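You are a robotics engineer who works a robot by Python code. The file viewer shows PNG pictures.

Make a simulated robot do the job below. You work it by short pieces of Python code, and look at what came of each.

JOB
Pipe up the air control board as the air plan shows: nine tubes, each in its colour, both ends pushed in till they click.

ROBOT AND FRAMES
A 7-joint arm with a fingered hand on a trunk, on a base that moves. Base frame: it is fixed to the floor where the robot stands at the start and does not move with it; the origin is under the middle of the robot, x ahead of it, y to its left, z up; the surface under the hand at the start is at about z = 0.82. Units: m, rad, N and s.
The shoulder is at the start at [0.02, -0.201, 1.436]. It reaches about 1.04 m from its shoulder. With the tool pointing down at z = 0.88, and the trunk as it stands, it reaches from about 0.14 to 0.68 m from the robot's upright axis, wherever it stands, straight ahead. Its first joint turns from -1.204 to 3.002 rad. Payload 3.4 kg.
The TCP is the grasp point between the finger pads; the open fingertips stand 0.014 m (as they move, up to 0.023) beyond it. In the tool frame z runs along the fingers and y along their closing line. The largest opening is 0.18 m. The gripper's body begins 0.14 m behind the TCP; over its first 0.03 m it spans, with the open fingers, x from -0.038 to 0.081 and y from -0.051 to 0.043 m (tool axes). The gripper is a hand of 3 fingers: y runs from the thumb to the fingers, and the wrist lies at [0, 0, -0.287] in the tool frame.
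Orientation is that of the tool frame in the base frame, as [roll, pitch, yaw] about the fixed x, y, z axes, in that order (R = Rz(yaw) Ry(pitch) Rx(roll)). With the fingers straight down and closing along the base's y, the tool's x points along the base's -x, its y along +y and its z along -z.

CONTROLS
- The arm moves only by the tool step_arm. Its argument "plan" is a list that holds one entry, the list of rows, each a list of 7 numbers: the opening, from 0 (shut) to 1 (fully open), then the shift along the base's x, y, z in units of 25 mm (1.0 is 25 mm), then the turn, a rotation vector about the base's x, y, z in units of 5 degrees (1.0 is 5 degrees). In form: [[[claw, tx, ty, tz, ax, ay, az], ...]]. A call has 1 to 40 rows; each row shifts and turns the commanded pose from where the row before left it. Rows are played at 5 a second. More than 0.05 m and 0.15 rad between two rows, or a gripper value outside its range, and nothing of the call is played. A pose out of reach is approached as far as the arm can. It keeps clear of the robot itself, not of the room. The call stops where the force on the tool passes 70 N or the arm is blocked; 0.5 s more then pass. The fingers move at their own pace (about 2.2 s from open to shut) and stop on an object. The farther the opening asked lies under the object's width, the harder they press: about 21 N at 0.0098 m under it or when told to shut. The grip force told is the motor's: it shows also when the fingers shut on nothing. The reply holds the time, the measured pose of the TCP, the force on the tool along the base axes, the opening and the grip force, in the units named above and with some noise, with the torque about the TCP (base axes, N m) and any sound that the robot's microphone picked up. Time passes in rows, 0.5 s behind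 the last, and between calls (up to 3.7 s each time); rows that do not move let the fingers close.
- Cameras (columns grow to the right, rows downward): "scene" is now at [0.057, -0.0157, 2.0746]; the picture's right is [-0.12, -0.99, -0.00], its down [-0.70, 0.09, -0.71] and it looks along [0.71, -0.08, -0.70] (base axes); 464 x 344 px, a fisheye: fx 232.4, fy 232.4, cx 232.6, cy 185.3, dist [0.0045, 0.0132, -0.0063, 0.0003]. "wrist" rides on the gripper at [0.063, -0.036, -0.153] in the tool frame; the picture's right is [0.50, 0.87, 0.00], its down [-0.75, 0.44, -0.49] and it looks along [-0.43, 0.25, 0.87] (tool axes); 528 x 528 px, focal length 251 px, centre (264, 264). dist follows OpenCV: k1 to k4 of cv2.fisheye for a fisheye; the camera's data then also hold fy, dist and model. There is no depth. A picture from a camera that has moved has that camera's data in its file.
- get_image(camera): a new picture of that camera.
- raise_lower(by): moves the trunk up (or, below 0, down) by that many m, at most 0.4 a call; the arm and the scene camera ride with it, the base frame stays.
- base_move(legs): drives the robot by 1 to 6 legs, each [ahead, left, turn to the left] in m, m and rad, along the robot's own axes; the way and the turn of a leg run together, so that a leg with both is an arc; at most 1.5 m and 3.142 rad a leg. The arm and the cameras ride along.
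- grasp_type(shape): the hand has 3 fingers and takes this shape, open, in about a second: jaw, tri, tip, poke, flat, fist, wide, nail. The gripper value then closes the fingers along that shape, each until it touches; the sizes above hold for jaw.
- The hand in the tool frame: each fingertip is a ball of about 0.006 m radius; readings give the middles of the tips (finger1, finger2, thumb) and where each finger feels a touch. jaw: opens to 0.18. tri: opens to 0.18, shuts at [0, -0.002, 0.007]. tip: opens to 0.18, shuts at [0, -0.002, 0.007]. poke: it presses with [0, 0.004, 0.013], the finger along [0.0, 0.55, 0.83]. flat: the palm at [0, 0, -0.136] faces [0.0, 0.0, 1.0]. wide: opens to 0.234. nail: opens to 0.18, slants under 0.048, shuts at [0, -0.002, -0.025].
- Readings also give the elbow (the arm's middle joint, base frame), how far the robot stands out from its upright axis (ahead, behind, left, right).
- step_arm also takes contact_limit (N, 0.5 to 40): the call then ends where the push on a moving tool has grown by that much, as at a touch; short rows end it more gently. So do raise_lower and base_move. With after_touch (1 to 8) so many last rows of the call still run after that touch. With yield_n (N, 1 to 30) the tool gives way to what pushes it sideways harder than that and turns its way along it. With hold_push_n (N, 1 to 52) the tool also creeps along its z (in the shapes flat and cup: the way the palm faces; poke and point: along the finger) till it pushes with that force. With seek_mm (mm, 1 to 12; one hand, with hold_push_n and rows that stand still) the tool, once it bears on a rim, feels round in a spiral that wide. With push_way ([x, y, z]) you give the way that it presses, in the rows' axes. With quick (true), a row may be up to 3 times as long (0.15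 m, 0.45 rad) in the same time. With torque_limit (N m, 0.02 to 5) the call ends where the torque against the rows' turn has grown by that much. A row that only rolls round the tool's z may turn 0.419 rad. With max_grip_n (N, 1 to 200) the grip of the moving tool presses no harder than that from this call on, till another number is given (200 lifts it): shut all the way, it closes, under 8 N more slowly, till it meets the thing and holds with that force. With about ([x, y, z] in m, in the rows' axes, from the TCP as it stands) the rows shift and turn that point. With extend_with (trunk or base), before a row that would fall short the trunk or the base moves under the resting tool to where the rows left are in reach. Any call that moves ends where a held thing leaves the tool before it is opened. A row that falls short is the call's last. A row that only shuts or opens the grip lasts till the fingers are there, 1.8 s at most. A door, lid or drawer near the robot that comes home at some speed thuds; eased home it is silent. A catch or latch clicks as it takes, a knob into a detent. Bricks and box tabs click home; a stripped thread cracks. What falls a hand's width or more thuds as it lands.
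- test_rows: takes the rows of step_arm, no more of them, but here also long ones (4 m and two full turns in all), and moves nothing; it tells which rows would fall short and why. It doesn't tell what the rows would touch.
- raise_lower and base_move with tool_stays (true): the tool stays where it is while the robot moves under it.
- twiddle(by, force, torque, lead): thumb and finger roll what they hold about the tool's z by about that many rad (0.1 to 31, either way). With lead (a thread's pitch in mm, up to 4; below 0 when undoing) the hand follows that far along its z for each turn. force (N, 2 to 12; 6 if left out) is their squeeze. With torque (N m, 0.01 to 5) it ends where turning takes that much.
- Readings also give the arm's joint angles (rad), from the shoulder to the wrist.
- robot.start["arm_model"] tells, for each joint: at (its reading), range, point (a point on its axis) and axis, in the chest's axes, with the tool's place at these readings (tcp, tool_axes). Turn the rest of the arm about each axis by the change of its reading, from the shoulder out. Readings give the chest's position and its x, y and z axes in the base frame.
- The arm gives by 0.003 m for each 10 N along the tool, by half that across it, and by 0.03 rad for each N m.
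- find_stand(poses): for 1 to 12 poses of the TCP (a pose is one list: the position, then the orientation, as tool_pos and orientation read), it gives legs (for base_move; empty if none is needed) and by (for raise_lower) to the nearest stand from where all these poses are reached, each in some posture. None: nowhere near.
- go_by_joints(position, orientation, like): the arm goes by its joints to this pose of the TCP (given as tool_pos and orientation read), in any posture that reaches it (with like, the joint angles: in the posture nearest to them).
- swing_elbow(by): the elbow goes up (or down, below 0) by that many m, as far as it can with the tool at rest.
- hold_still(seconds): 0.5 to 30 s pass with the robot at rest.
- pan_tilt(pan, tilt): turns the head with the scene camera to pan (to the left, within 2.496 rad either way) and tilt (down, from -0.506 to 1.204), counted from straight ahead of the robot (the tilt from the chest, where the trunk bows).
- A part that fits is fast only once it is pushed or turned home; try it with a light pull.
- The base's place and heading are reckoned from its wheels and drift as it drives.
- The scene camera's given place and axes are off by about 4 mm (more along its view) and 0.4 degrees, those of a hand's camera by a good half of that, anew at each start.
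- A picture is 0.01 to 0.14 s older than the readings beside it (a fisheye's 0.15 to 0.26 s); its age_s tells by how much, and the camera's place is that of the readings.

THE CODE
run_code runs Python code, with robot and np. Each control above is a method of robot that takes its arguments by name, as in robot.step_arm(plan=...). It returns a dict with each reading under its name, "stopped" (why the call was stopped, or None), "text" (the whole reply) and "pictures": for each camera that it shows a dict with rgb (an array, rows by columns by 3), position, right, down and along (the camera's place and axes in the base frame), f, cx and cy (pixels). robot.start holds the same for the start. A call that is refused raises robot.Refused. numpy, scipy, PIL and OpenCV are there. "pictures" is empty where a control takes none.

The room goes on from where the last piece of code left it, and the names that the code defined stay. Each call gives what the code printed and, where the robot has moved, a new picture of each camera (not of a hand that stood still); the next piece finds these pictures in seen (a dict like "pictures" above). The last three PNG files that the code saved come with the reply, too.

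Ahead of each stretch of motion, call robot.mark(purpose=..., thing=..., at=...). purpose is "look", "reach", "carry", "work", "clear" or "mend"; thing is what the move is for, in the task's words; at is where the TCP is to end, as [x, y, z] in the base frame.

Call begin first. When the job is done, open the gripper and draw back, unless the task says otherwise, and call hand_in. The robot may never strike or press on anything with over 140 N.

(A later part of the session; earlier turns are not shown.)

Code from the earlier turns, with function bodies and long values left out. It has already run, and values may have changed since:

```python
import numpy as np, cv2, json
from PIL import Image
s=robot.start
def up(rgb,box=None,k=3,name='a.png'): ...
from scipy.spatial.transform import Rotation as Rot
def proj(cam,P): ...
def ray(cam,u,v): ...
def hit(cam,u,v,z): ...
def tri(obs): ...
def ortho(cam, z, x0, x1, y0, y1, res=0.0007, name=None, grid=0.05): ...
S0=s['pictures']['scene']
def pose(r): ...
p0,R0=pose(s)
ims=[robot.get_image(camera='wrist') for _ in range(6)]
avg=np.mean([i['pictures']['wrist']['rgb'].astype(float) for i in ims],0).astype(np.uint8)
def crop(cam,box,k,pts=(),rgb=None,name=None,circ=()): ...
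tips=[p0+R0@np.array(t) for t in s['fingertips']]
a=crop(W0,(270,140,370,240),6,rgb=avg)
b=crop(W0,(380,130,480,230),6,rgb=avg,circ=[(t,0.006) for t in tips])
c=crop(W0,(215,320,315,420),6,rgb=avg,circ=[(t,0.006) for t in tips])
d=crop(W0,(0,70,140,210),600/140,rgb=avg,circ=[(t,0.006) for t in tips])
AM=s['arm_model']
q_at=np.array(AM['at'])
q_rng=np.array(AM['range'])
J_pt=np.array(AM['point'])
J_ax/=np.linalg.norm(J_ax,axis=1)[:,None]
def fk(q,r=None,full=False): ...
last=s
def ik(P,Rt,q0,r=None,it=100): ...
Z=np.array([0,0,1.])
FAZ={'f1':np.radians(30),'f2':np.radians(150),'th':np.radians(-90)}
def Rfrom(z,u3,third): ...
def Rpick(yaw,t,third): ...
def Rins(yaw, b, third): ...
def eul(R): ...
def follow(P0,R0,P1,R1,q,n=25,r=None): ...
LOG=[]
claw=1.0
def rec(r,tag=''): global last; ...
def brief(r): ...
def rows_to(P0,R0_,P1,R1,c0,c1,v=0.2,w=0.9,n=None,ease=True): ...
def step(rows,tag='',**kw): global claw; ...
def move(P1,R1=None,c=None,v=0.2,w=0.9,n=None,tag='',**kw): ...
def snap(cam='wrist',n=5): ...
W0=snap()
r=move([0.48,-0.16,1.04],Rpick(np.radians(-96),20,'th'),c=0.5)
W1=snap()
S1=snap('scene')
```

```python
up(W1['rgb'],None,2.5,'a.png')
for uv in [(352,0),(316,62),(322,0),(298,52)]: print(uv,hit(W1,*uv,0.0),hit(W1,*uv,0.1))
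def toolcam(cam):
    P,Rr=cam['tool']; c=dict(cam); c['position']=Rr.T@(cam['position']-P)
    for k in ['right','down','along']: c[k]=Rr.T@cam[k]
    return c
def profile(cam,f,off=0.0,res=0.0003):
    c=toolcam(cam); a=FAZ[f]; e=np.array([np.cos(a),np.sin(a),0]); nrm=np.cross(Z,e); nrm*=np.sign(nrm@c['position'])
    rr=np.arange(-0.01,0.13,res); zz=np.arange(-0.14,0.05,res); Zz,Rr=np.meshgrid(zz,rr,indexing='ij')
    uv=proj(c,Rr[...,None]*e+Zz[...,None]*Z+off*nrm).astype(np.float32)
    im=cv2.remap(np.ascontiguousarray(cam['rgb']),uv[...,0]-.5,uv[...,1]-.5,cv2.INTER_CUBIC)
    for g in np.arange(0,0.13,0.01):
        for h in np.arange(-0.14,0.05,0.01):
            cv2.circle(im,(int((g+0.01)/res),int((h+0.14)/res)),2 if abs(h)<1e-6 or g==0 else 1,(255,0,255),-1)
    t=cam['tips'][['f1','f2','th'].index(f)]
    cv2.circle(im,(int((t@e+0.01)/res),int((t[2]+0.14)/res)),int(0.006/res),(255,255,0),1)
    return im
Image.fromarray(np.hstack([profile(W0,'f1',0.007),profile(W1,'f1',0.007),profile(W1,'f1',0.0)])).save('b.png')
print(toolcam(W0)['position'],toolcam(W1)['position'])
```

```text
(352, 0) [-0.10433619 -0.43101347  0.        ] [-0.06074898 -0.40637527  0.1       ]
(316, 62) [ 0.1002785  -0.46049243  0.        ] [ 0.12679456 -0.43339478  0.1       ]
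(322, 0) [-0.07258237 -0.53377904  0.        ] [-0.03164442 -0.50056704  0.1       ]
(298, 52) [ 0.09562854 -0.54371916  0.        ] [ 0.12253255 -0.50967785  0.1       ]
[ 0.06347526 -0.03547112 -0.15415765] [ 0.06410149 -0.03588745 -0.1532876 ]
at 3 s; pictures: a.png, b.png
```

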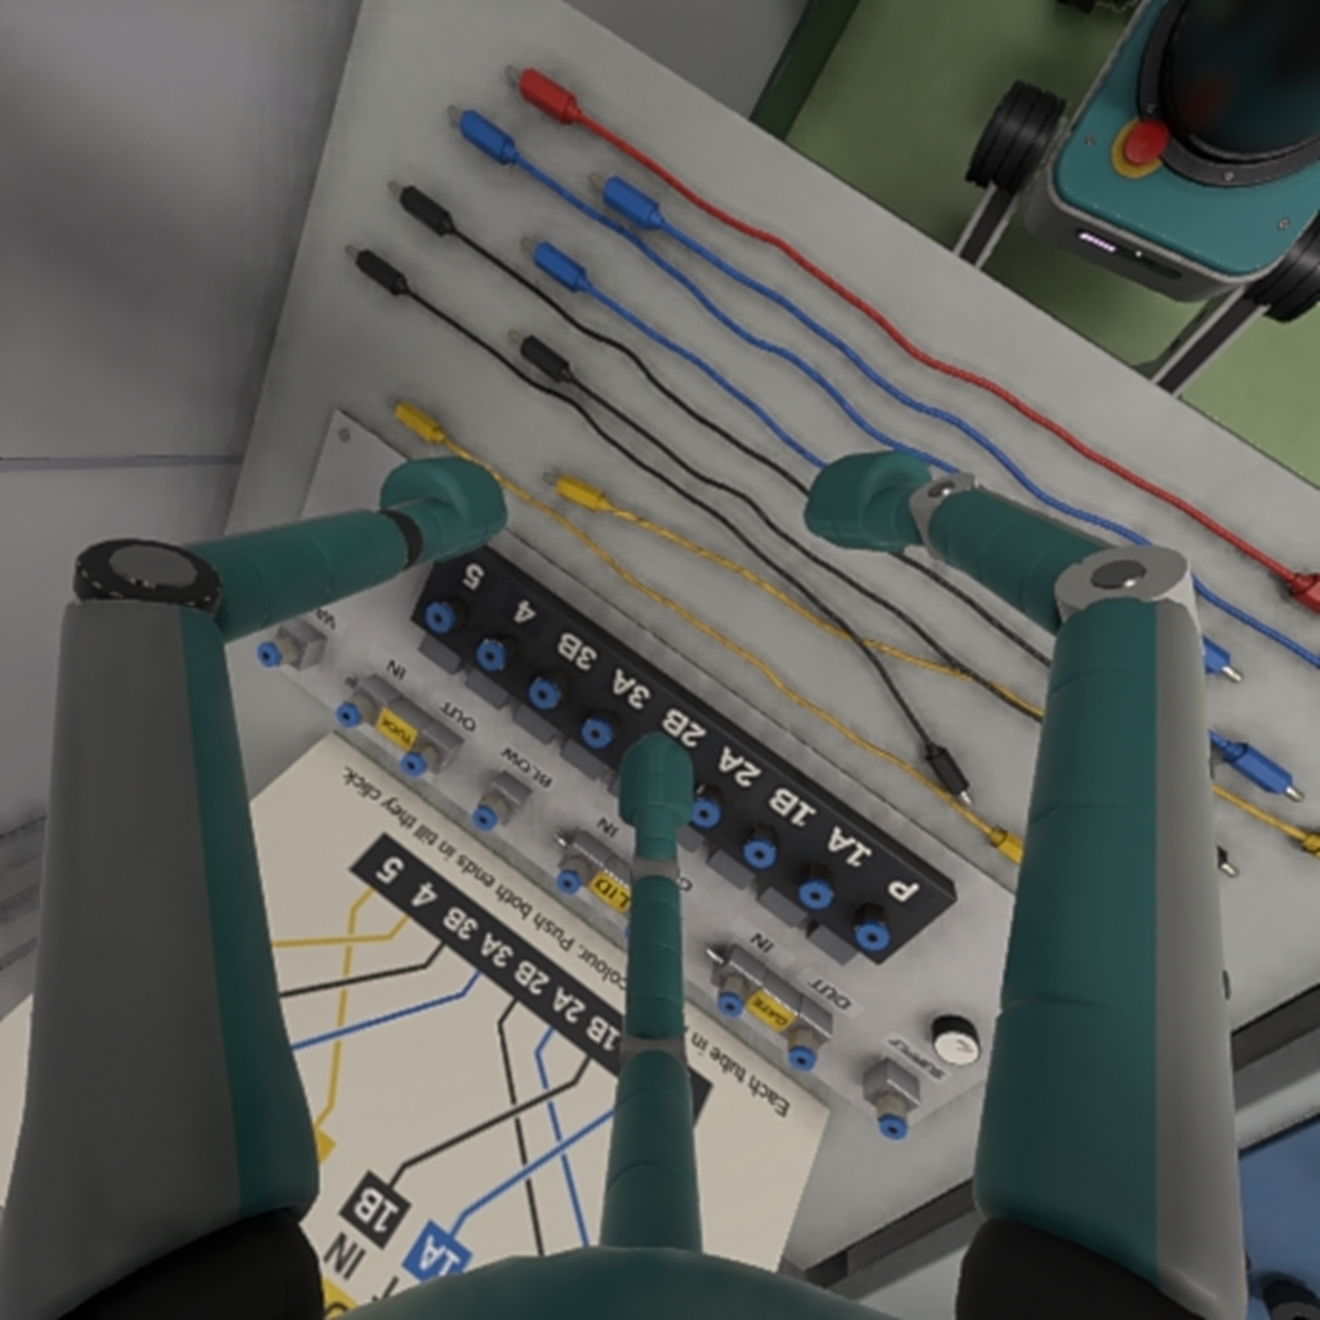

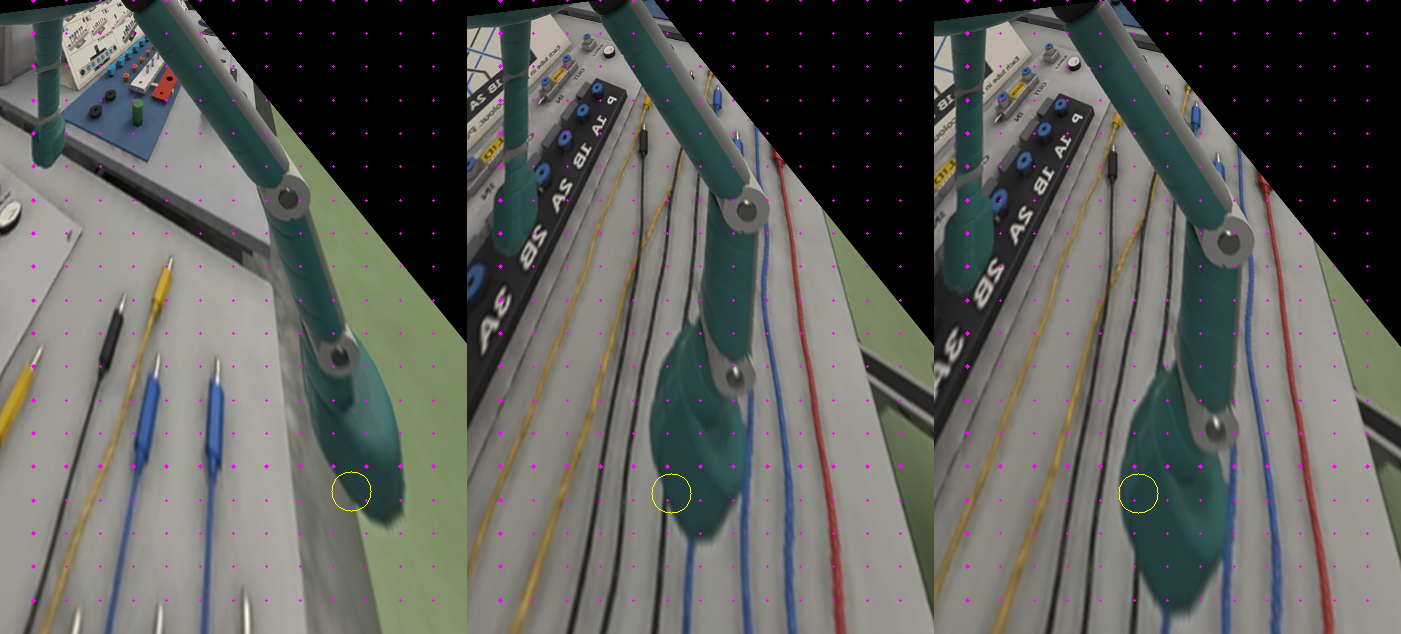

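```python
def vline(cam,uv):
    r=ray(cam,*uv); return cam['position'][:2], r[:2]/np.linalg.norm(r[:2])
def isect(a,b):
    t=np.linalg.solve(np.stack([a[1],-b[1]],1),b[0]-a[0]); return a[0]+t[0]*a[1]
up(S1['rgb'],(280,120,420,344),5,'a.png')
for u1 in [(398,3),(314,247),(365,135)]:
  for u2 in [(4,184),(95,184)]: print(isect(vline(S1,u1),vline(W1,u2)))
# fittings: blue collars
def blobs_blue(cam):
    im=cam['rgb'].astype(float); m=((im[...,2]-im[...,0])>35)&(im[...,2]>70)&((im[...,2]-im[...,1])>18)
    n,lab,st,cen=cv2.connectedComponentsWithStats(m.astype(np.uint8))
    return [(np.round(cen[i]+.5,1),st[i,4]) for i in range(1,n) if 30<st[i,4]<400]
print(blobs_blue(W0)); print(blobs_blue(W1))
```

```text
[ 0.62387412 -0.54087285]
[ 0.63087866 -0.54734348]
[ 0.6275231  -0.54805775]
[ 0.63469932 -0.55473496]
[ 0.63206189 -0.55699472]
[ 0.63945399 -0.56393339]
[(array([ 26.2, 188.4]), np.int32(143)), (array([299.2, 214. ]), np.int32(205)), (array([ 52.6, 202. ]), np.int32(40)), (array([110.7, 235.5]), np.int32(112)), (array([  4.1, 241.2]), np.int32(71)), (array([135.4, 249.4]), np.int32(107)), (array([158.6, 262.6]), np.int32(95)), (array([180.8, 275. ]), np.int32(85)), (array([ 90. , 283.1]), np.int32(49)), (array([201.6, 286.8]), np.int32(87)), (array([120.6, 299.1]), np.int32(66)), (array([160.2, 318.5]), np.int32(56)), (array([187.8, 331.9]), np.int32(50)), (array([219.3, 347.3]), np.int32(46)), (array([370.6, 389.7]), np.int32(35)), (array([115.5, 413.2]), np.int32(81)), (array([519.6, 426.9]), np.int32(74))]
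[(array([503.6, 250.4]), np.int32(179)), (array([175.7, 247.2]), np.int32(86)), (array([107.5, 262.1]), np.int32(66)), (array([196.5, 262.5]), np.int32(88)), (array([486.1, 263. ]), np.int32(99)), (array([217.5, 277.7]), np.int32(83)), (array([139.4, 286.3]), np.int32(65)), (array([238.7, 293.4]), np.int32(93)), (array([502.1, 306.3]), np.int32(305)), (array([165.3, 306.1]), np.int32(66)), (array([282.3, 325.4]), np.int32(96)), (array([193.9, 327.5]), np.int32(66)), (array([303.9, 341.5]), np.int32(108)), (array([227.5, 353. ]), np.int32(62)), (array([326.4, 358. ]), np.int32(115)), (array([349.1, 374.7]), np.int32(120)), (array([144.8, 410.5]), np.int32(95)), (array([292.3, 402.1]), np.int32(66)), (array([321. , 423.6]), np.int32(74)), (array([357.4, 451.2]), np.int32(79)), (array([230.1, 480.7]), np.int32(63)), (array([502.8, 524.7]), np.int32(43))]
at 3 s; pictures: a.png
```

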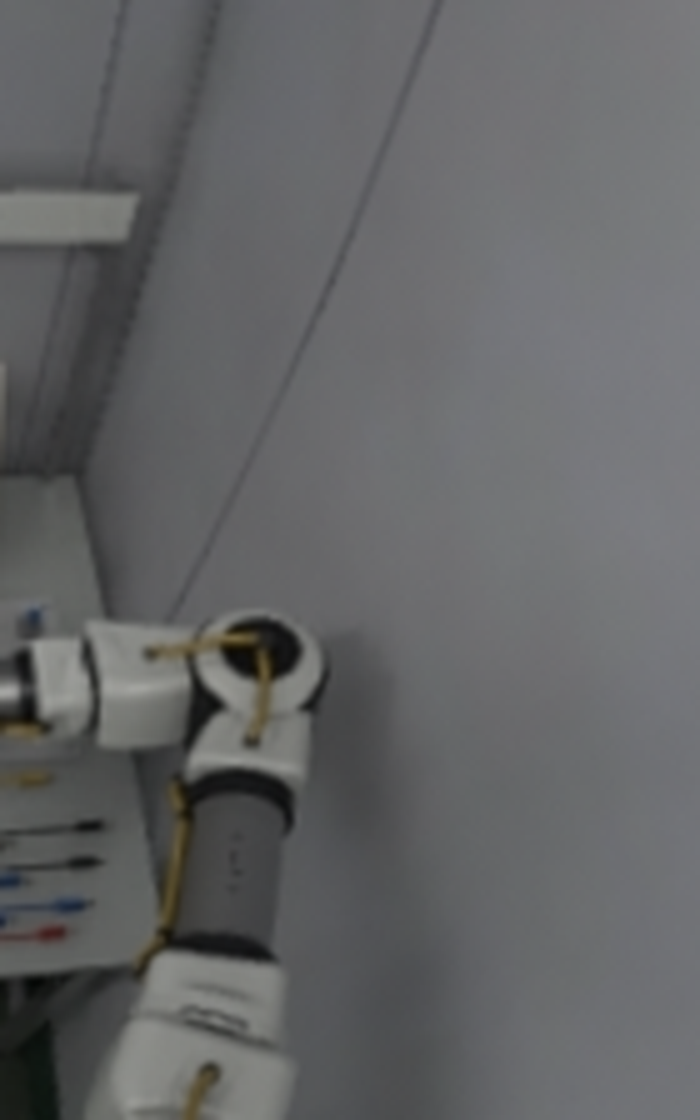

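```python
prs={'P':((201.6,286.8),(349.1,374.7)),'1A':((180.8,275.),(326.4,358.)),'1B':((158.6,262.6),(303.9,341.5)),'2A':((135.4,249.4),(282.3,325.4)),'4':((26.2,188.4),(196.5,262.5)),'SUP':((219.3,347.3),(357.4,451.2)),'GO':((187.8,331.9),(321,423.6)),'GI':((160.2,318.5),(292.3,402.1))}
for k,(a,b) in prs.items():
    P,e=tri([(W0,*a),(W1,*b)]); print(k,np.round(P,4),e)
print(tri([(W0,132/2.4,270/2.4),(W1,578/2.5,492/2.5)]))
print(tri([(W0,536/2.4,549/2.4),(W1,951/2.5,773/2.5)]))
robot.mark(purpose='reach',thing='yellow tube, right end (stand clear of the wall)',at=[0.48,-0.16,1.04])
r=rec(robot.base_move(legs=[[0.10,0.17,0.0]],tool_stays=True)); print(r['text'])
```

```text
P [0.659  0.0184 0.8679] [array([-0.  , -0.06]), array([-0.03,  0.05])]
1A [ 0.6545 -0.0231  0.8674] [array([-0.04,  0.  ]), array([ 0.01, -0.03])]
1B [ 0.65   -0.0649  0.8673] [array([-0.05,  0.02]), array([ 0.01, -0.04])]
2A [ 0.644  -0.1059  0.8688] [array([-0.07,  0.06]), array([ 0.04, -0.09])]
4 [ 0.6262 -0.2722  0.8682] [array([-0.1 ,  0.13]), array([ 0.06, -0.13])]
SUP [0.7839 0.1116 0.8674] [array([-0.08,  0.11]), array([ 0.05, -0.17])]
GO [0.7768 0.038  0.8663] [array([-0.07,  0.07]), array([ 0.04, -0.11])]
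GI [ 0.7695 -0.022   0.8673] [array([-0.09,  0.08]), array([ 0.05, -0.12])]
(array([ 0.51485143, -0.27142837,  0.8337805 ]), [array([-0.02,  0.19]), array([ 0.03, -0.16])])
(array([0.55443164, 0.00601421, 0.83213626]), [array([-0.11,  0.25]), array([ 0.13, -0.32])])
time_s: 8.1
tool_pos: [0.4775, -0.1634, 1.0429]
orientation: [-2.796, -0.004, 3.037]
ft_force: [0.1, 0.7, -0.2]
ft_torque: [-0.03, 0.02, 0.02]
gripper_width: 0.0903
finger_force: 0.1
shape: nail
fingertips: [[0.0443, 0.0257, 0.0079], [-0.0452, 0.0255, 0.0072], [0.0004, -0.0506, 0.0076]]
joint angles: [1.37, 1.14, -1.784, 2.403, 1.162, -1.719, -0.159]
elbow: [0.3039, -0.3693, 1.389]
trunk travel left (down, up): [-0.541, 0.001]
robot x, y, heading: [0.0963, 0.1668, -0.005]
stands out: [0.461, 0.289, 0.267, 0.614]
chest position: [0.1024, 0.1603, 1.4354]
chest axes: [[1.0, -0.0011, -0.001], [0.0011, 1.0, 0.0048], [0.001, -0.0048, 1.0]]
head pan, tilt: [-0.12, 0.777]
at 8 s; pictures: scene, wrist
```

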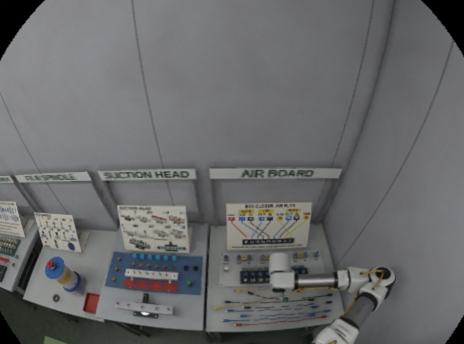

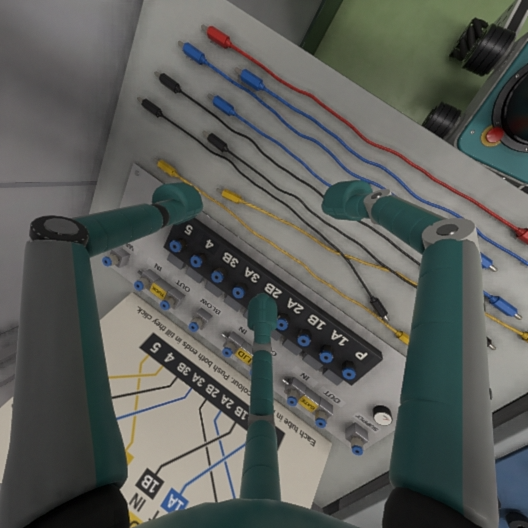

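```python
W2=snap()
def info(r):
    print('t',r['time_s'],'stop:',r['stopped'],'pos',r['tool_pos'],'F',r['ft_force'],'T',r['ft_torque'],'w',r['gripper_width'],'ff',r['finger_force'],'q',r['joint angles'],'elb',r['elbow'])
    print('  tips',r['fingertips'],{k:v for k,v in r.items() if k not in KNOWN})
KNOWN=set(last.keys())|{"joints allow a turn about the tool's z of"}
robot.mark(purpose='reach',thing='yellow tube, right end',at=[0.52,-0.39,0.83])
r=move([0.49,-0.28,0.95],Rpick(np.radians(-96),40,'th'),c=0.05/0.18); info(r)
W3=snap()
up(W3['rgb'],(132,120,396,384),4,'a.png')
Image.fromarray(np.hstack([profile(W3,'f1',0.007),profile(W3,'f1',0.0)])).save('b.png')
```

```text
t 9.7 stop: None pos [0.4925, -0.2819, 0.9487] F [1.0, 0.2, 0.3] T [-0.03, 0.0, -0.01] w 0.0514 ff 0.0 q [1.227, 1.042, -1.995, 2.089, 0.85, -1.758, -0.206] elb [0.3229, -0.3507, 1.3483]
  tips [[0.024, 0.0143, -0.021], [-0.0229, 0.0145, -0.02], [0.0001, -0.0286, -0.0224]] {}
at 10 s; pictures: scene, wrist, a.png, b.png
```

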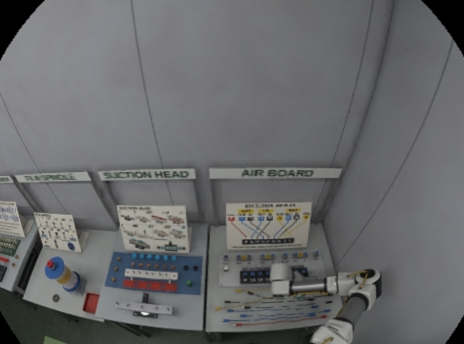

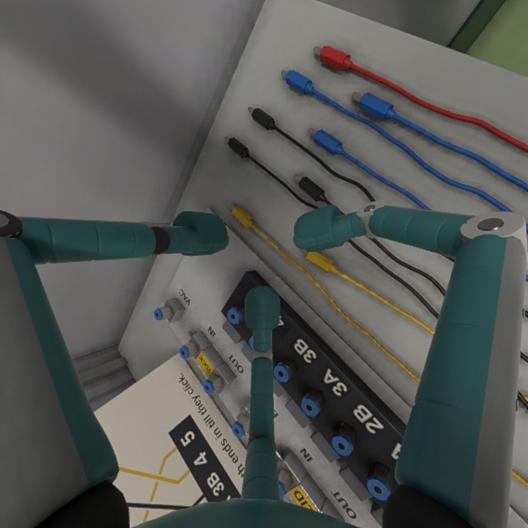

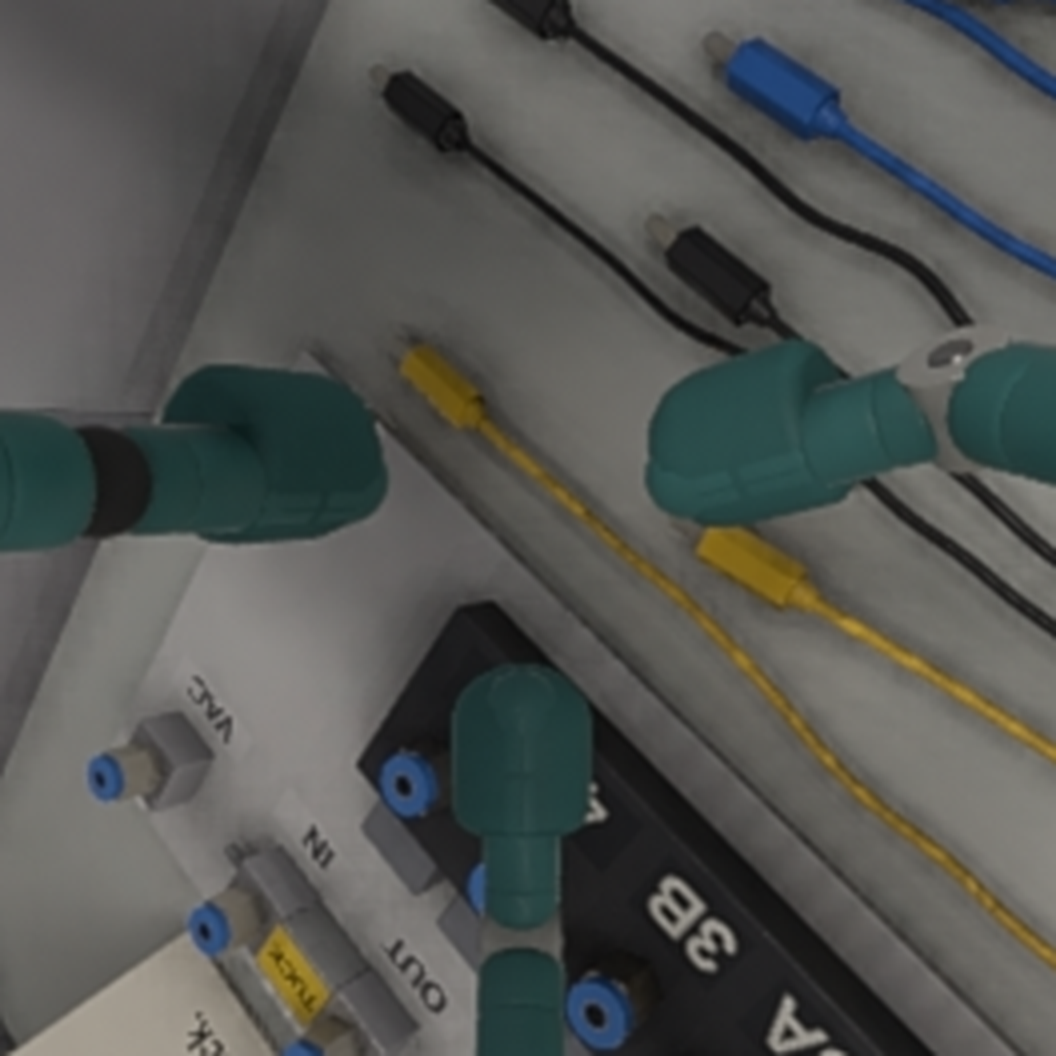

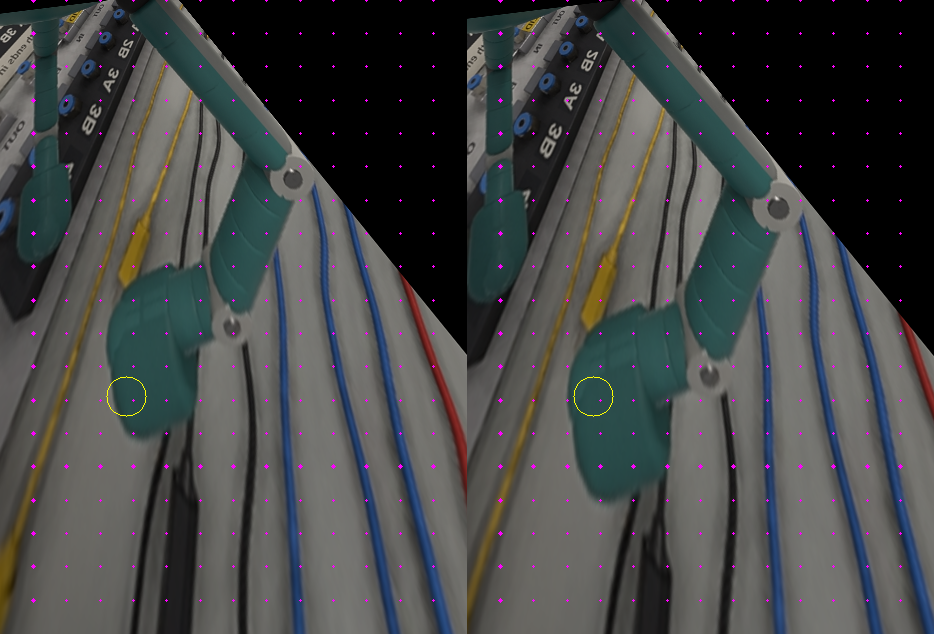

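```python
for i in range(3):
    c=robot.get_image(camera='wrist')['pictures']['wrist']; print(c['position'],c['along'],c['right'])
for W in (W0,W1,W2,W3):
    c=toolcam(W); print(np.round(c['position'],4),np.round(c['along'],4),np.round(c['right'],4))
for tag,r in LOG:
    if r.get('pictures'): print(r['tool_pos'],r['pictures']['wrist']['position'] if 'wrist' in r['pictures'] else None)
# nominal fitting layout
bx=np.array([np.cos(np.radians(-6.4)),np.sin(np.radians(-6.4)),0]); by=np.cross(Z,bx)
FIT={}
for i,k in enumerate(['P','1A','1B','2A','2B','3A','3B','4','5']): FIT[k]=np.array([0.659,0.0184,0.868])-by*0.0418*i
for k,uv in {'SUP':(357.4,451.2),'GO':(321,423.6),'GI':(292.3,402.1),'LI':(227.5,353),'BLOW':(193.9,327.5),'TO':(165.3,306.1),'TI':(139.4,286.3),'VAC':(107.5,262.1)}.items(): FIT[k]=hit(W1,*uv,0.8675)
FIT['LO']=hit(W0,120.6,299.1,0.8675)
for k in FIT: print(k,np.round(FIT[k],4))
def find_hole(cam,P,rad=0.0075,search=0.006):
    # ortho patch at collar height; ring template of "blueness"
    res=0.00025; h=0.02
    im=ortho(cam,P[2],P[0]-h,P[0]+h,P[1]-h,P[1]+h,res,grid=0).astype(np.float32)
    b=np.clip(im[...,2]-im[...,0],0,None); n=int(0.0095/res); yy,xx=np.mgrid[-n:n+1,-n:n+1]*res; rr=np.hypot(xx,yy)
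    T=cv2.GaussianBlur(((rr>0.0027)&(rr<rad)).astype(np.float32),(0,0),3)
    m=(rr<0.0062).astype(np.float32)
    M=cv2.matchTemplate(b,T,cv2.TM_CCOEFF_NORMED,mask=m); M=np.nan_to_num(M,nan=-1,posinf=-1,neginf=-1)
    M2=cv2.matchTemplate(b,T,cv2.TM_CCOEFF_NORMED)
    gi,gj=np.mgrid[:M.shape[0],:M.shape[1]]; ok=(np.hypot(gi+n-h/res,gj+n-h/res)*res<search)&(M2>0.45)
    Ms=np.where(ok,M,-1); i,j=np.unravel_index(Ms.argmax(),M.shape)
    if Ms.max()<0: return None,-1,im
    def sub(a,b_,c): return 0.5*(a-c)/(a-2*b_+c+1e-12)
    di=sub(M[i-1,j],M[i,j],M[i+1,j]); dj=sub(M[i,j-1],M[i,j],M[i,j+1])
    Q=np.array([P[0]+h-(i+np.clip(di,-1,1)+n)*res,P[1]+h-(j+np.clip(dj,-1,1)+n)*res,P[2]])
    im=im.astype(np.uint8); cv2.circle(im,(j+n,i+n),int(rad/res),(255,255,0),1); cv2.circle(im,(j+n,i+n),1,(255,255,0),1)
    return Q,Ms.max(),im
rowsim=[];OBS=[]
for wi,W in enumerate((W0,W1,W2,W3)):
    row=[]
    for k in FIT:
        uv=proj(W,FIT[k])
        Q,sc,im=find_hole(W,FIT[k],search=0.009) if (uv.min()>6 and uv.max()<522) else (None,-1,np.zeros((160,160,3),np.uint8))
        im=cv2.resize(im[:160,:160].astype(np.uint8),(120,120)); cv2.putText(im,'%s %.2f'%(k,sc),(2,12),0,0.4,(255,0,255),1); row.append(im)
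        if sc>0.8: OBS.append((wi,k,proj(W,Q)))
    rowsim+= [np.hstack(row[:9]),np.hstack(row[9:])]
Image.fromarray(np.vstack(rowsim)).save('a.png'); print(len(OBS))
```

```text
[ 0.4395 -0.2038  1.0883] [ 0.3867 -0.4139 -0.8242] [-0.4286  0.7106 -0.558 ]
[ 0.4395 -0.2038  1.0883] [ 0.3867 -0.4139 -0.8242] [-0.4286  0.7106 -0.558 ]
[ 0.4395 -0.2038  1.0883] [ 0.3867 -0.4139 -0.8242] [-0.4286  0.7106 -0.558 ]
[ 0.0635 -0.0355 -0.1542] [-0.4253  0.2454  0.871 ] [5.002e-01 8.659e-01 2.000e-04]
[ 0.0641 -0.0359 -0.1533] [-0.4271  0.2474  0.8697] [5.025e-01 8.646e-01 7.000e-04]
[ 0.0632 -0.0358 -0.1523] [-0.4277  0.2467  0.8695] [4.997e-01 8.662e-01 1.000e-04]
[ 0.0609 -0.0348 -0.1532] [-0.4278  0.2475  0.8694] [ 5.004e-01  8.658e-01 -2.000e-04]
P [0.659  0.0184 0.868 ]
1A [ 0.6543 -0.0231  0.868 ]
1B [ 0.6497 -0.0647  0.868 ]
2A [ 0.645  -0.1062  0.868 ]
2B [ 0.6404 -0.1478  0.868 ]
3A [ 0.6357 -0.1893  0.868 ]
3B [ 0.631  -0.2308  0.868 ]
4 [ 0.6264 -0.2724  0.868 ]
5 [ 0.6217 -0.3139  0.868 ]
SUP [0.7842 0.1117 0.8675]
GO [0.7758 0.0374 0.8675]
GI [ 0.7696 -0.022   0.8675]
LI [ 0.754  -0.1605  0.8675]
BLOW [ 0.7456 -0.2346  0.8675]
TO [ 0.739  -0.2986  0.8675]
TI [ 0.732  -0.3578  0.8675]
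VAC [ 0.7236 -0.432   0.8675]
LO [ 0.7602 -0.1009  0.8675]
43
at 10 s; pictures: a.png
```

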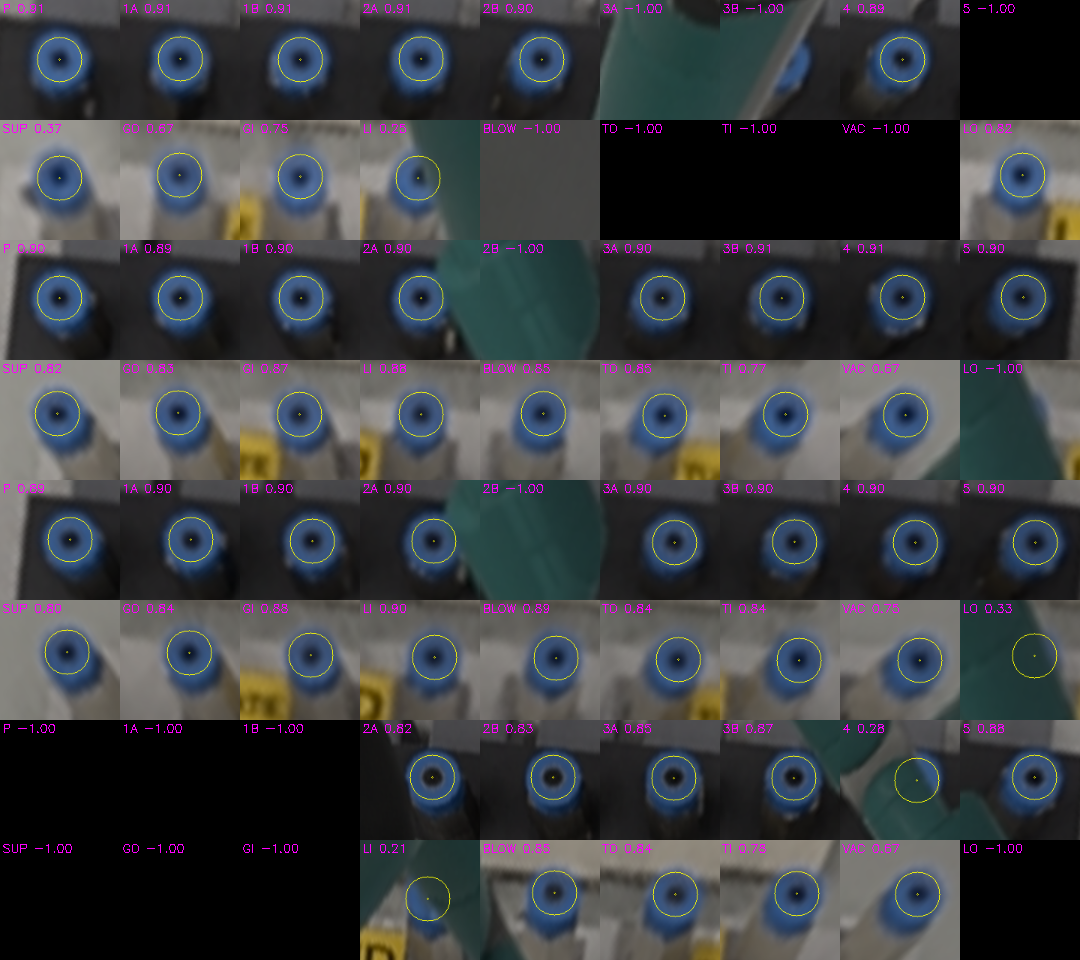

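```python
from scipy.optimize import least_squares
DIM=dict(L=0.030,AF=0.012,cr=0.004,cl=0.007,pl=0.012,pr=0.0025)
def plug_parts(D=None):
    D=D or DIM; Rr=D['AF']/np.sqrt(3); a=np.arange(6)*np.pi/3; b=np.arange(12)*np.pi/6
    ring=lambda x,r,an: np.stack([np.full(len(an),x),r*np.cos(an),r*np.sin(an)],1)
    h=D['L']/2
    return dict(body=np.vstack([ring(-h,Rr,a),ring(h,Rr,a)]),cone=np.vstack([ring(-h,D['cr'],b),ring(-h-D['cl'],0.0024,b)]),
                tube=np.vstack([ring(-h-D['cl'],0.002,b),ring(-h-D['cl']-0.012,0.002,b)]),pin=np.vstack([ring(h,D['pr'],b),ring(h+D['pl'],D['pr'],b)]))
from scipy.spatial import ConvexHull
def sdf_poly(pts,G):
    eq=ConvexHull(pts).equations; return (G@eq[:,:2].T+eq[:,2]).max(-1)
def feat(rgb,col):
    im=rgb.astype(np.float32); r,g,b=im[...,0],im[...,1],im[...,2]; S=r+g+b+20
    if col=='blue': return (b-r)/S
    if col=='red': return (r-(g+b)/2)/S
    if col=='yellow': return ((r+g)/2-b)/S
    if col=='black': return -np.log(S)
def plug_res(cam,col,C,Rp,roi,D=None):
    G,f=roi; pp=plug_parts(D)
    d=np.min([sdf_poly(proj(cam,pp[k]@Rp.T+C),G) for k in ('body','cone','tube')],0)
    m=1/(1+np.exp(np.clip(d/0.5,-30,30))); A=np.stack([m,np.ones_like(m)],1); co=np.linalg.lstsq(A,f,rcond=None)[0]
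    return (A@co-f)/(f.std()+1e-6)
def make_roi(cam,col,C,Rp,mar=4.0,maskfn=None):
    pts=proj(cam,plug_parts()['body']@Rp.T+C); lo=np.maximum(pts.min(0)-mar-1,0).astype(int); hi=np.minimum(pts.max(0)+mar+2,527).astype(int)
    yy,xx=np.mgrid[lo[1]:hi[1],lo[0]:hi[0]]; G=np.stack([xx+.5,yy+.5],-1).reshape(-1,2); k=sdf_poly(pts,G)<mar
    im=cam['rgb'][lo[1]:hi[1],lo[0]:hi[0]].reshape(-1,3).astype(float)
    teal=((im[:,1]-im[:,0])>12)&((im[:,1]-im[:,2])>-6)&((im[:,2]-im[:,0])>8)
    teal=cv2.dilate(teal.reshape(yy.shape).astype(np.uint8),np.ones((3,3),np.uint8)).reshape(-1)>0 if teal.sum()>25 else teal&False
    k&=~teal
    return G[k],feat(im,col)[k]
def Ryaw(y): return Rot.from_euler('z',y).as_matrix()
def fit_flat(cams,col,x,y,yaw,z,freez=False,mar=4.0):
    v=np.array([x,y,yaw,z],float)
    for it in range(3):
        rois=[make_roi(c,col,v[[0,1,3]],Ryaw(v[2]),mar*(1.6 if it==0 else 1)) for c in cams]
        fn=lambda u: np.concatenate([plug_res(c,col,np.array([u[0],u[1],u[3] if freez else z]),Ryaw(u[2]),ro) for c,ro in zip(cams,rois)])
        o=least_squares(lambda w: fn(v+w*[1e-3,1e-3,0.05,1e-3]),np.zeros(4),diff_step=None,method='lm' if freez else 'trf',max_nfev=60); v=v+o.x*[1e-3,1e-3,0.05,1e-3]
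    return v,float(np.sqrt(np.mean(o.fun**2)))
def draw_plug(im,cam,box,k,C,Rp,col=(255,0,255)):
    for nm,pts in plug_parts().items():
        if nm=='tube': continue
        uv=(proj(cam,pts@Rp.T+C)-box[:2])*k; hull=cv2.convexHull((uv*16).astype(np.int32)); cv2.polylines(im,[hull],True,col,1,cv2.LINE_AA,4)
    return im
def show_plug(cam,C,Rp,half=30,size=300,ctr=None):
    u,v=proj(cam,C if ctr is None else ctr); box=(int(u-half),int(v-half),int(u-half)+2*half,int(v-half)+2*half); k=size/(2*half)
    return draw_plug(crop(cam,box,k),cam,np.array(box),k,C,Rp)
RP={'red':('red',0.340,-0.368),'b3':('blue',0.366,-0.306),'b2':('blue',0.368,-0.397),'b1':('blue',0.409,-0.334),'k3':('black',0.415,-0.424),'k2':('black',0.456,-0.325),'k1':('black',0.457,-0.444),'y2':('yellow',0.517,-0.274),'y1':('yellow',0.528,-0.393)}
ims=[];RES={}
for k,(col,x,y) in RP.items():
    P=hit(W1,*proj(W1,[x,y,0.825]),0.831)+[0.002,-0.004,0]
    v,e=fit_flat([W2,W3],col,P[0],P[1],np.radians(-96),0.831,True); RES[k]=v; print(k,np.round(v,4),round(np.degrees(v[2]),1),round(e,2))
    ims.append(np.vstack([show_plug(W,v[[0,1,3]],Ryaw(v[2]),30,150) for W in (W2,W3)]))
Image.fromarray(np.hstack(ims)).save('a.png')
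```

```text
red [ 0.3347 -0.3808 -1.6746  0.8116] -95.9 0.19
b3 [ 0.3629 -0.3147 -1.6762  0.8118] -96.0 0.2
b2 [ 0.3638 -0.4126 -1.7148  0.8085] -98.3 0.17
b1 [ 0.4066 -0.3472 -1.7035  0.8041] -97.6 0.13
k3 [ 0.4127 -0.4442 -1.7101  0.8029] -98.0 0.3
k2 [ 0.4577 -0.3376 -1.7328  0.8035] -99.3 0.43
k1 [ 0.4579 -0.4672 -1.7011  0.8013] -97.5 0.42
y2 [ 0.5164 -0.276  -1.5212  0.8268] -87.2 0.34
y1 [ 0.5252 -0.3903 -1.6862  0.8327] -96.6 0.33
at 10 s; pictures: a.png
```

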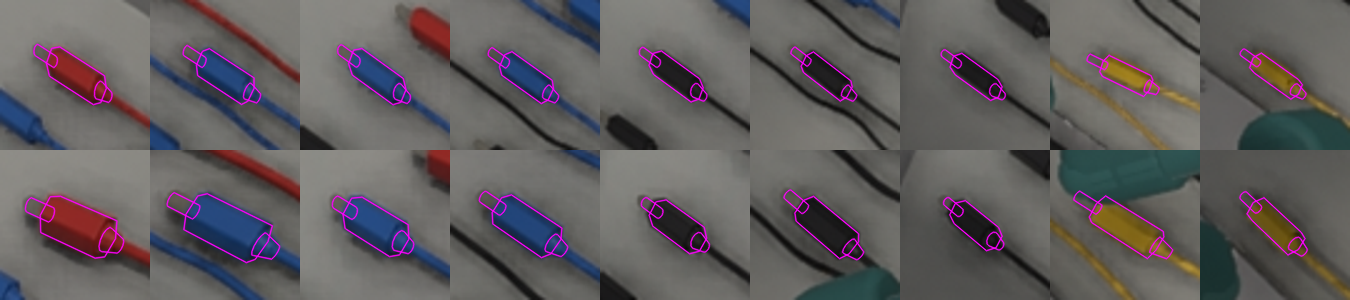

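```python
VIEWS=[W0,W1,W2,W3]; FRAME=[0,0,1,1]
KEYS=list(FIT)
def corr(cam,m,odo=None):
    # m: mount correction in camera axes (rot3, trans3); odo: x,y,yaw of old frame -> present frame
    B=np.stack([cam['right'],cam['down'],cam['along']],1); U,_,Vt=np.linalg.svd(B); B=U@Vt
    c=dict(cam); B2=B@Rot.from_rotvec(m[:3]).as_matrix(); p=cam['position']+B@m[3:6]
    if odo is not None:
        Ro=Rot.from_rotvec([odo[3],odo[4],odo[2]]).as_matrix(); c0=np.array([0.6,-0.15,0.85]); p=Ro@(p-c0)+c0+[odo[0],odo[1],0]; B2=Ro@B2
    c['position']=p; c['right'],c['down'],c['along']=B2.T; return c
def ba(x0=None):
    def unpack(x): return x[:6],x[6:11],x[11],x[12:].reshape(-1,2)
    def fn(x):
        m,odo,z,xy=unpack(x); cs=[corr(c,m,odo if f==0 else None) for c,f in zip(VIEWS,FRAME)]
        r=[(proj(cs[wi],np.r_[xy[KEYS.index(k)],z])-uv)/0.2 for wi,k,uv in OBS]
        return np.r_[np.concatenate(r),m[:3]/0.003,m[3:]/0.0015,odo[:2]/0.01,odo[2]/0.01,odo[3:]/0.002,(xy-np.array([FIT[k][:2] for k in KEYS])).ravel()/0.02]
    x=np.r_[np.zeros(11),0.868,np.array([FIT[k][:2] for k in KEYS]).ravel()]
    o=least_squares(fn,x,loss='soft_l1',f_scale=2.0,x_scale=0.001); sd=np.sqrt(np.diag(np.linalg.inv(o.jac.T@o.jac)))
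    print('rms px',0.2*np.sqrt(np.mean(o.fun[:2*len(OBS)]**2)),'m',np.round(o.x[:6],4),'sd',np.round(sd[:6],4),'odo',np.round(o.x[6:11],4),'z',round(o.x[11],4),round(sd[11],4))
    return unpack(o.x)
MC,ODO,zf,xy=ba()
for k,p in zip(KEYS,xy): FIT[k]=np.r_[p,zf]
print({k:np.round(FIT[k][:2],4).tolist() for k in KEYS})
C0,C1,C2,C3=[corr(c,MC,ODO if f==0 else None) for c,f in zip(VIEWS,FRAME)]
items=[('yellow',[C0,C1,C2,C3],(0.516,-0.275,-87)),('black',[C0,C1,C3],(0.457,-0.325,-98)),('black',[C0,C1],(0.555,0.003,62)),('blue',[C0,C1],(0.470,0.123,84)),('red',[C1,C3],(0.341,-0.368,-96)),('blue',[C1,C3],(0.368,-0.306,-96)),('blue',[C1,C3],(0.370,-0.396,-97)),('blue',[C1,C3],(0.411,-0.333,-97))]
DIM.update(L=0.028,AF=0.011)
st=[fit_flat(c,col,p[0],p[1],np.radians(p[2]),0.83)[0] for col,c,p in items]
for rep in range(2):
    rois=[[make_roi(c,col,v[[0,1,3]],Ryaw(v[2])) for c in cs] for (col,cs,_),v in zip(items,st)]
    def fn(w):
        D=dict(DIM,L=DIM['L']+w[0]*1e-3,AF=DIM['AF']+w[1]*1e-3,cr=DIM['cr']+w[2]*1e-3,cl=DIM['cl']+w[3]*1e-3); out=[]
        for i,((col,cs,_),v) in enumerate(zip(items,st)):
            u=v[:3]+w[5+3*i:8+3*i]*[1e-3,1e-3,0.05]
            out+=[plug_res(c,col,np.array([u[0],u[1],v[3]+w[4]*1e-3]),Ryaw(u[2]),ro,D) for c,ro in zip(cs,rois[i])]
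        return np.concatenate(out)
    o=least_squares(fn,np.zeros(5+3*len(items)),max_nfev=25); w=o.x
    DIM.update(L=DIM['L']+w[0]*1e-3,AF=DIM['AF']+w[1]*1e-3,cr=DIM['cr']+w[2]*1e-3,cl=DIM['cl']+w[3]*1e-3)
    st=[v+np.r_[w[5+3*i:8+3*i]*[1e-3,1e-3,0.05],w[4]*1e-3] for i,v in enumerate(st)]
    print(DIM,st[0][3],np.sqrt(np.mean(o.fun**2)))
ims=[show_plug(c,v[[0,1,3]],Ryaw(v[2]),26,200) for (col,cs,_),v in zip(items,st) for c in cs]
ims+= [ims[0]*0]*(-len(ims)%7)
Image.fromarray(np.vstack([np.hstack(ims[i:i+7]) for i in range(0,len(ims),7)])).save('a.png')
```

```text
rms px 0.09237874332942808 m [-0.0037  0.001  -0.0008  0.001   0.0004  0.0001] sd [0.0016 0.0016 0.0008 0.0008 0.0013 0.001 ] odo [-0.0011 -0.004  -0.0006  0.0025 -0.0018] z 0.8686 0.0013
{'P': [0.6597, 0.0172], '1A': [0.655, -0.0247], '1B': [0.6501, -0.0665], '2A': [0.6454, -0.1085], '2B': [0.6407, -0.1503], '3A': [0.6359, -0.1918], '3B': [0.6313, -0.2332], '4': [0.6264, -0.2748], '5': [0.6221, -0.3162], 'SUP': [0.7871, 0.112], 'GO': [0.7785, 0.037], 'GI': [0.7716, -0.0232], 'LI': [0.7555, -0.1625], 'BLOW': [0.7469, -0.2369], 'TO': [0.7395, -0.3012], 'TI': [0.7324, -0.361], 'VAC': [0.7236, -0.432], 'LO': [0.7622, -0.1034]}
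{'L': np.float64(0.027613322065986632), 'AF': np.float64(0.011577657302725456), 'cr': np.float64(0.00479122627180116), 'cl': np.float64(0.007043007086292833), 'pl': 0.012, 'pr': 0.0025} 0.8225515558851075 0.2615158248192666
{'L': np.float64(0.027623229390035645), 'AF': np.float64(0.011582769512773842), 'cr': np.float64(0.0047978974611167695), 'cl': np.float64(0.007049221968141377), 'pl': 0.012, 'pr': 0.0025} 0.8225429118963463 0.25379993402841544
at 10 s; pictures: a.png
```

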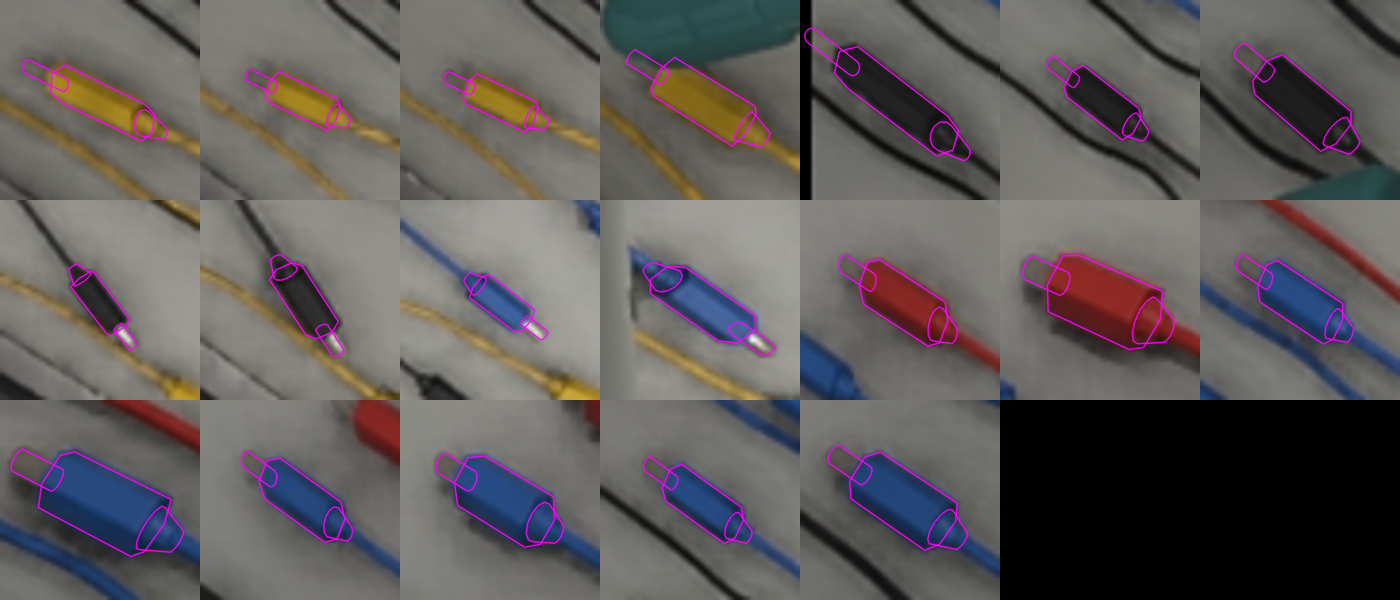

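```python
ZT=0.8168; ZP=0.8225; RB=0.0065
def mount():
    ps=[];Rs=[]
    for tag,r in [('',s)]+LOG:
        if r.get('pictures') and 'wrist' in r['pictures'] and 'tool_pos' in r:
            c=r['pictures']['wrist']; P,Rr=pose(r); ps.append(Rr.T@(c['position']-P)); Rs.append(Rr.T@np.stack([c['right'],c['down'],c['along']],1))
    return np.mean(ps,0),Rot.from_matrix(np.array(Rs)).mean().as_matrix(),len(ps),np.std(ps,0)
MP=np.array([0.0627,-0.0362,-0.1532]); _al=np.array([-0.4272,0.2466,0.8699]); _al/=np.linalg.norm(_al); _r=np.array([0.5,np.sqrt(3)/2,0]); _r-=_al*(_r@_al); MR=np.stack([_r,np.cross(_al,_r),_al],1)
def tool_from_cam(c):
    B=np.stack([c['right'],c['down'],c['along']],1); U,_,Vt=np.linalg.svd(B); Rr=U@Vt@MR.T; return c['position']-Rr@MP,Rr
def now():
    return tool_from_cam(robot.get_image(camera='wrist')['pictures']['wrist'])
def look(n=5):
    c=snap('wrist',n); c['tool']=tool_from_cam(c); raw=dict(c); c=corr(c,MC); c['raw']=raw; return c
def move(P1,R1=None,c=None,v=0.2,w=0.9,n=None,tag='',**kw):
    P,Rr=now(); R1=Rr if R1 is None else R1; c=claw if c is None else c
    return step(rows_to(P,Rr,P1,R1,None,c,v,w,n),tag,**kw)
def u3of(third): return np.array([np.cos(FAZ[third]),np.sin(FAZ[third]),0])
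def pinch_pt(third,r): return -0.5*r*u3of(third)+[0,0,0.007]
def grasp_pose(v,t,third,r=0.0153,back=0.003,h=0.0):
    a=np.array([np.cos(v[2]),np.sin(v[2]),0]); Rt=Rpick(v[2],t,third)
    Pp=np.array([v[0],v[1],ZT+RB+h])-a*back
    return Pp-Rt@pinch_pt(third,r),Rt
v,e=fit_flat([C2,C3],'black',0.458,-0.446,np.radians(-97),ZP); print(v,np.degrees(v[2]),e)
Pg,Rg=grasp_pose(v,55,'th'); print(Pg)
robot.mark(purpose='reach',thing='black tube, right end',at=Pg.tolist())
r=rec(robot.grasp_type(shape='tip')); claw=1.0
P,Rr=now(); rows=rows_to(P,Rr,Pg+[0,0.015,0.04],Rg,None,0.028/0.18,n=10)
print(robot.test_rows(plan=[[[float(x) for x in r_] for r_ in rows]])['text'])
r=step(rows); info(r)
A=look(); print(A['tool'][0],Pg+[0,0.015,0.04],np.degrees(Rot.from_matrix(A['tool'][1]@Rg.T).as_rotvec()))
v2,e=fit_flat([A],'black',*v[:3],ZP); print(v2,np.degrees(v2[2]),e)
box=(164,150,364,350); im=crop(A,box,5,circ=[(A['tool'][0]+A['tool'][1]@t,RB) for t in A['tips']]); draw_plug(im,A,np.array(box),5,v2[[0,1,3]],Ryaw(v2[2])); Image.fromarray(im).save('a.png')
```

```text
[ 0.45743647 -0.44625367 -1.7025675   0.8225    ] -97.54993225544115 0.40756047346173874
[ 0.45800752 -0.44194514  0.83358155]
every row is in reach
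fingertips at the last pose, as now bent (base frame): [[0.375, -0.394, 0.831], [0.539, -0.416, 0.831], [0.446, -0.486, 0.948]]
t 13.1 stop: None pos [0.4533, -0.4271, 0.8745] F [0.1, 0.1, -0.1] T [0.0, -0.01, 0.04] w 0.0279 ff 0.0 q [1.063, 1.04, -2.136, 1.756, 0.644, -1.639, -0.216] elb [0.3013, -0.3522, 1.313]
  tips [[0.0151, 0.0089, 0.0061], [-0.0148, 0.0085, 0.0065], [0.0003, -0.0171, 0.0057]] {}
[ 0.45365856 -0.42642587  0.87564425] [ 0.45800752 -0.42694514  0.87358155] [-0.19270114  0.24741416  0.03564329]
[ 0.45580426 -0.44695477 -1.69256664  0.8225    ] -96.97692491175626 0.5029723693743967
at 13 s; pictures: scene, wrist, a.png
```

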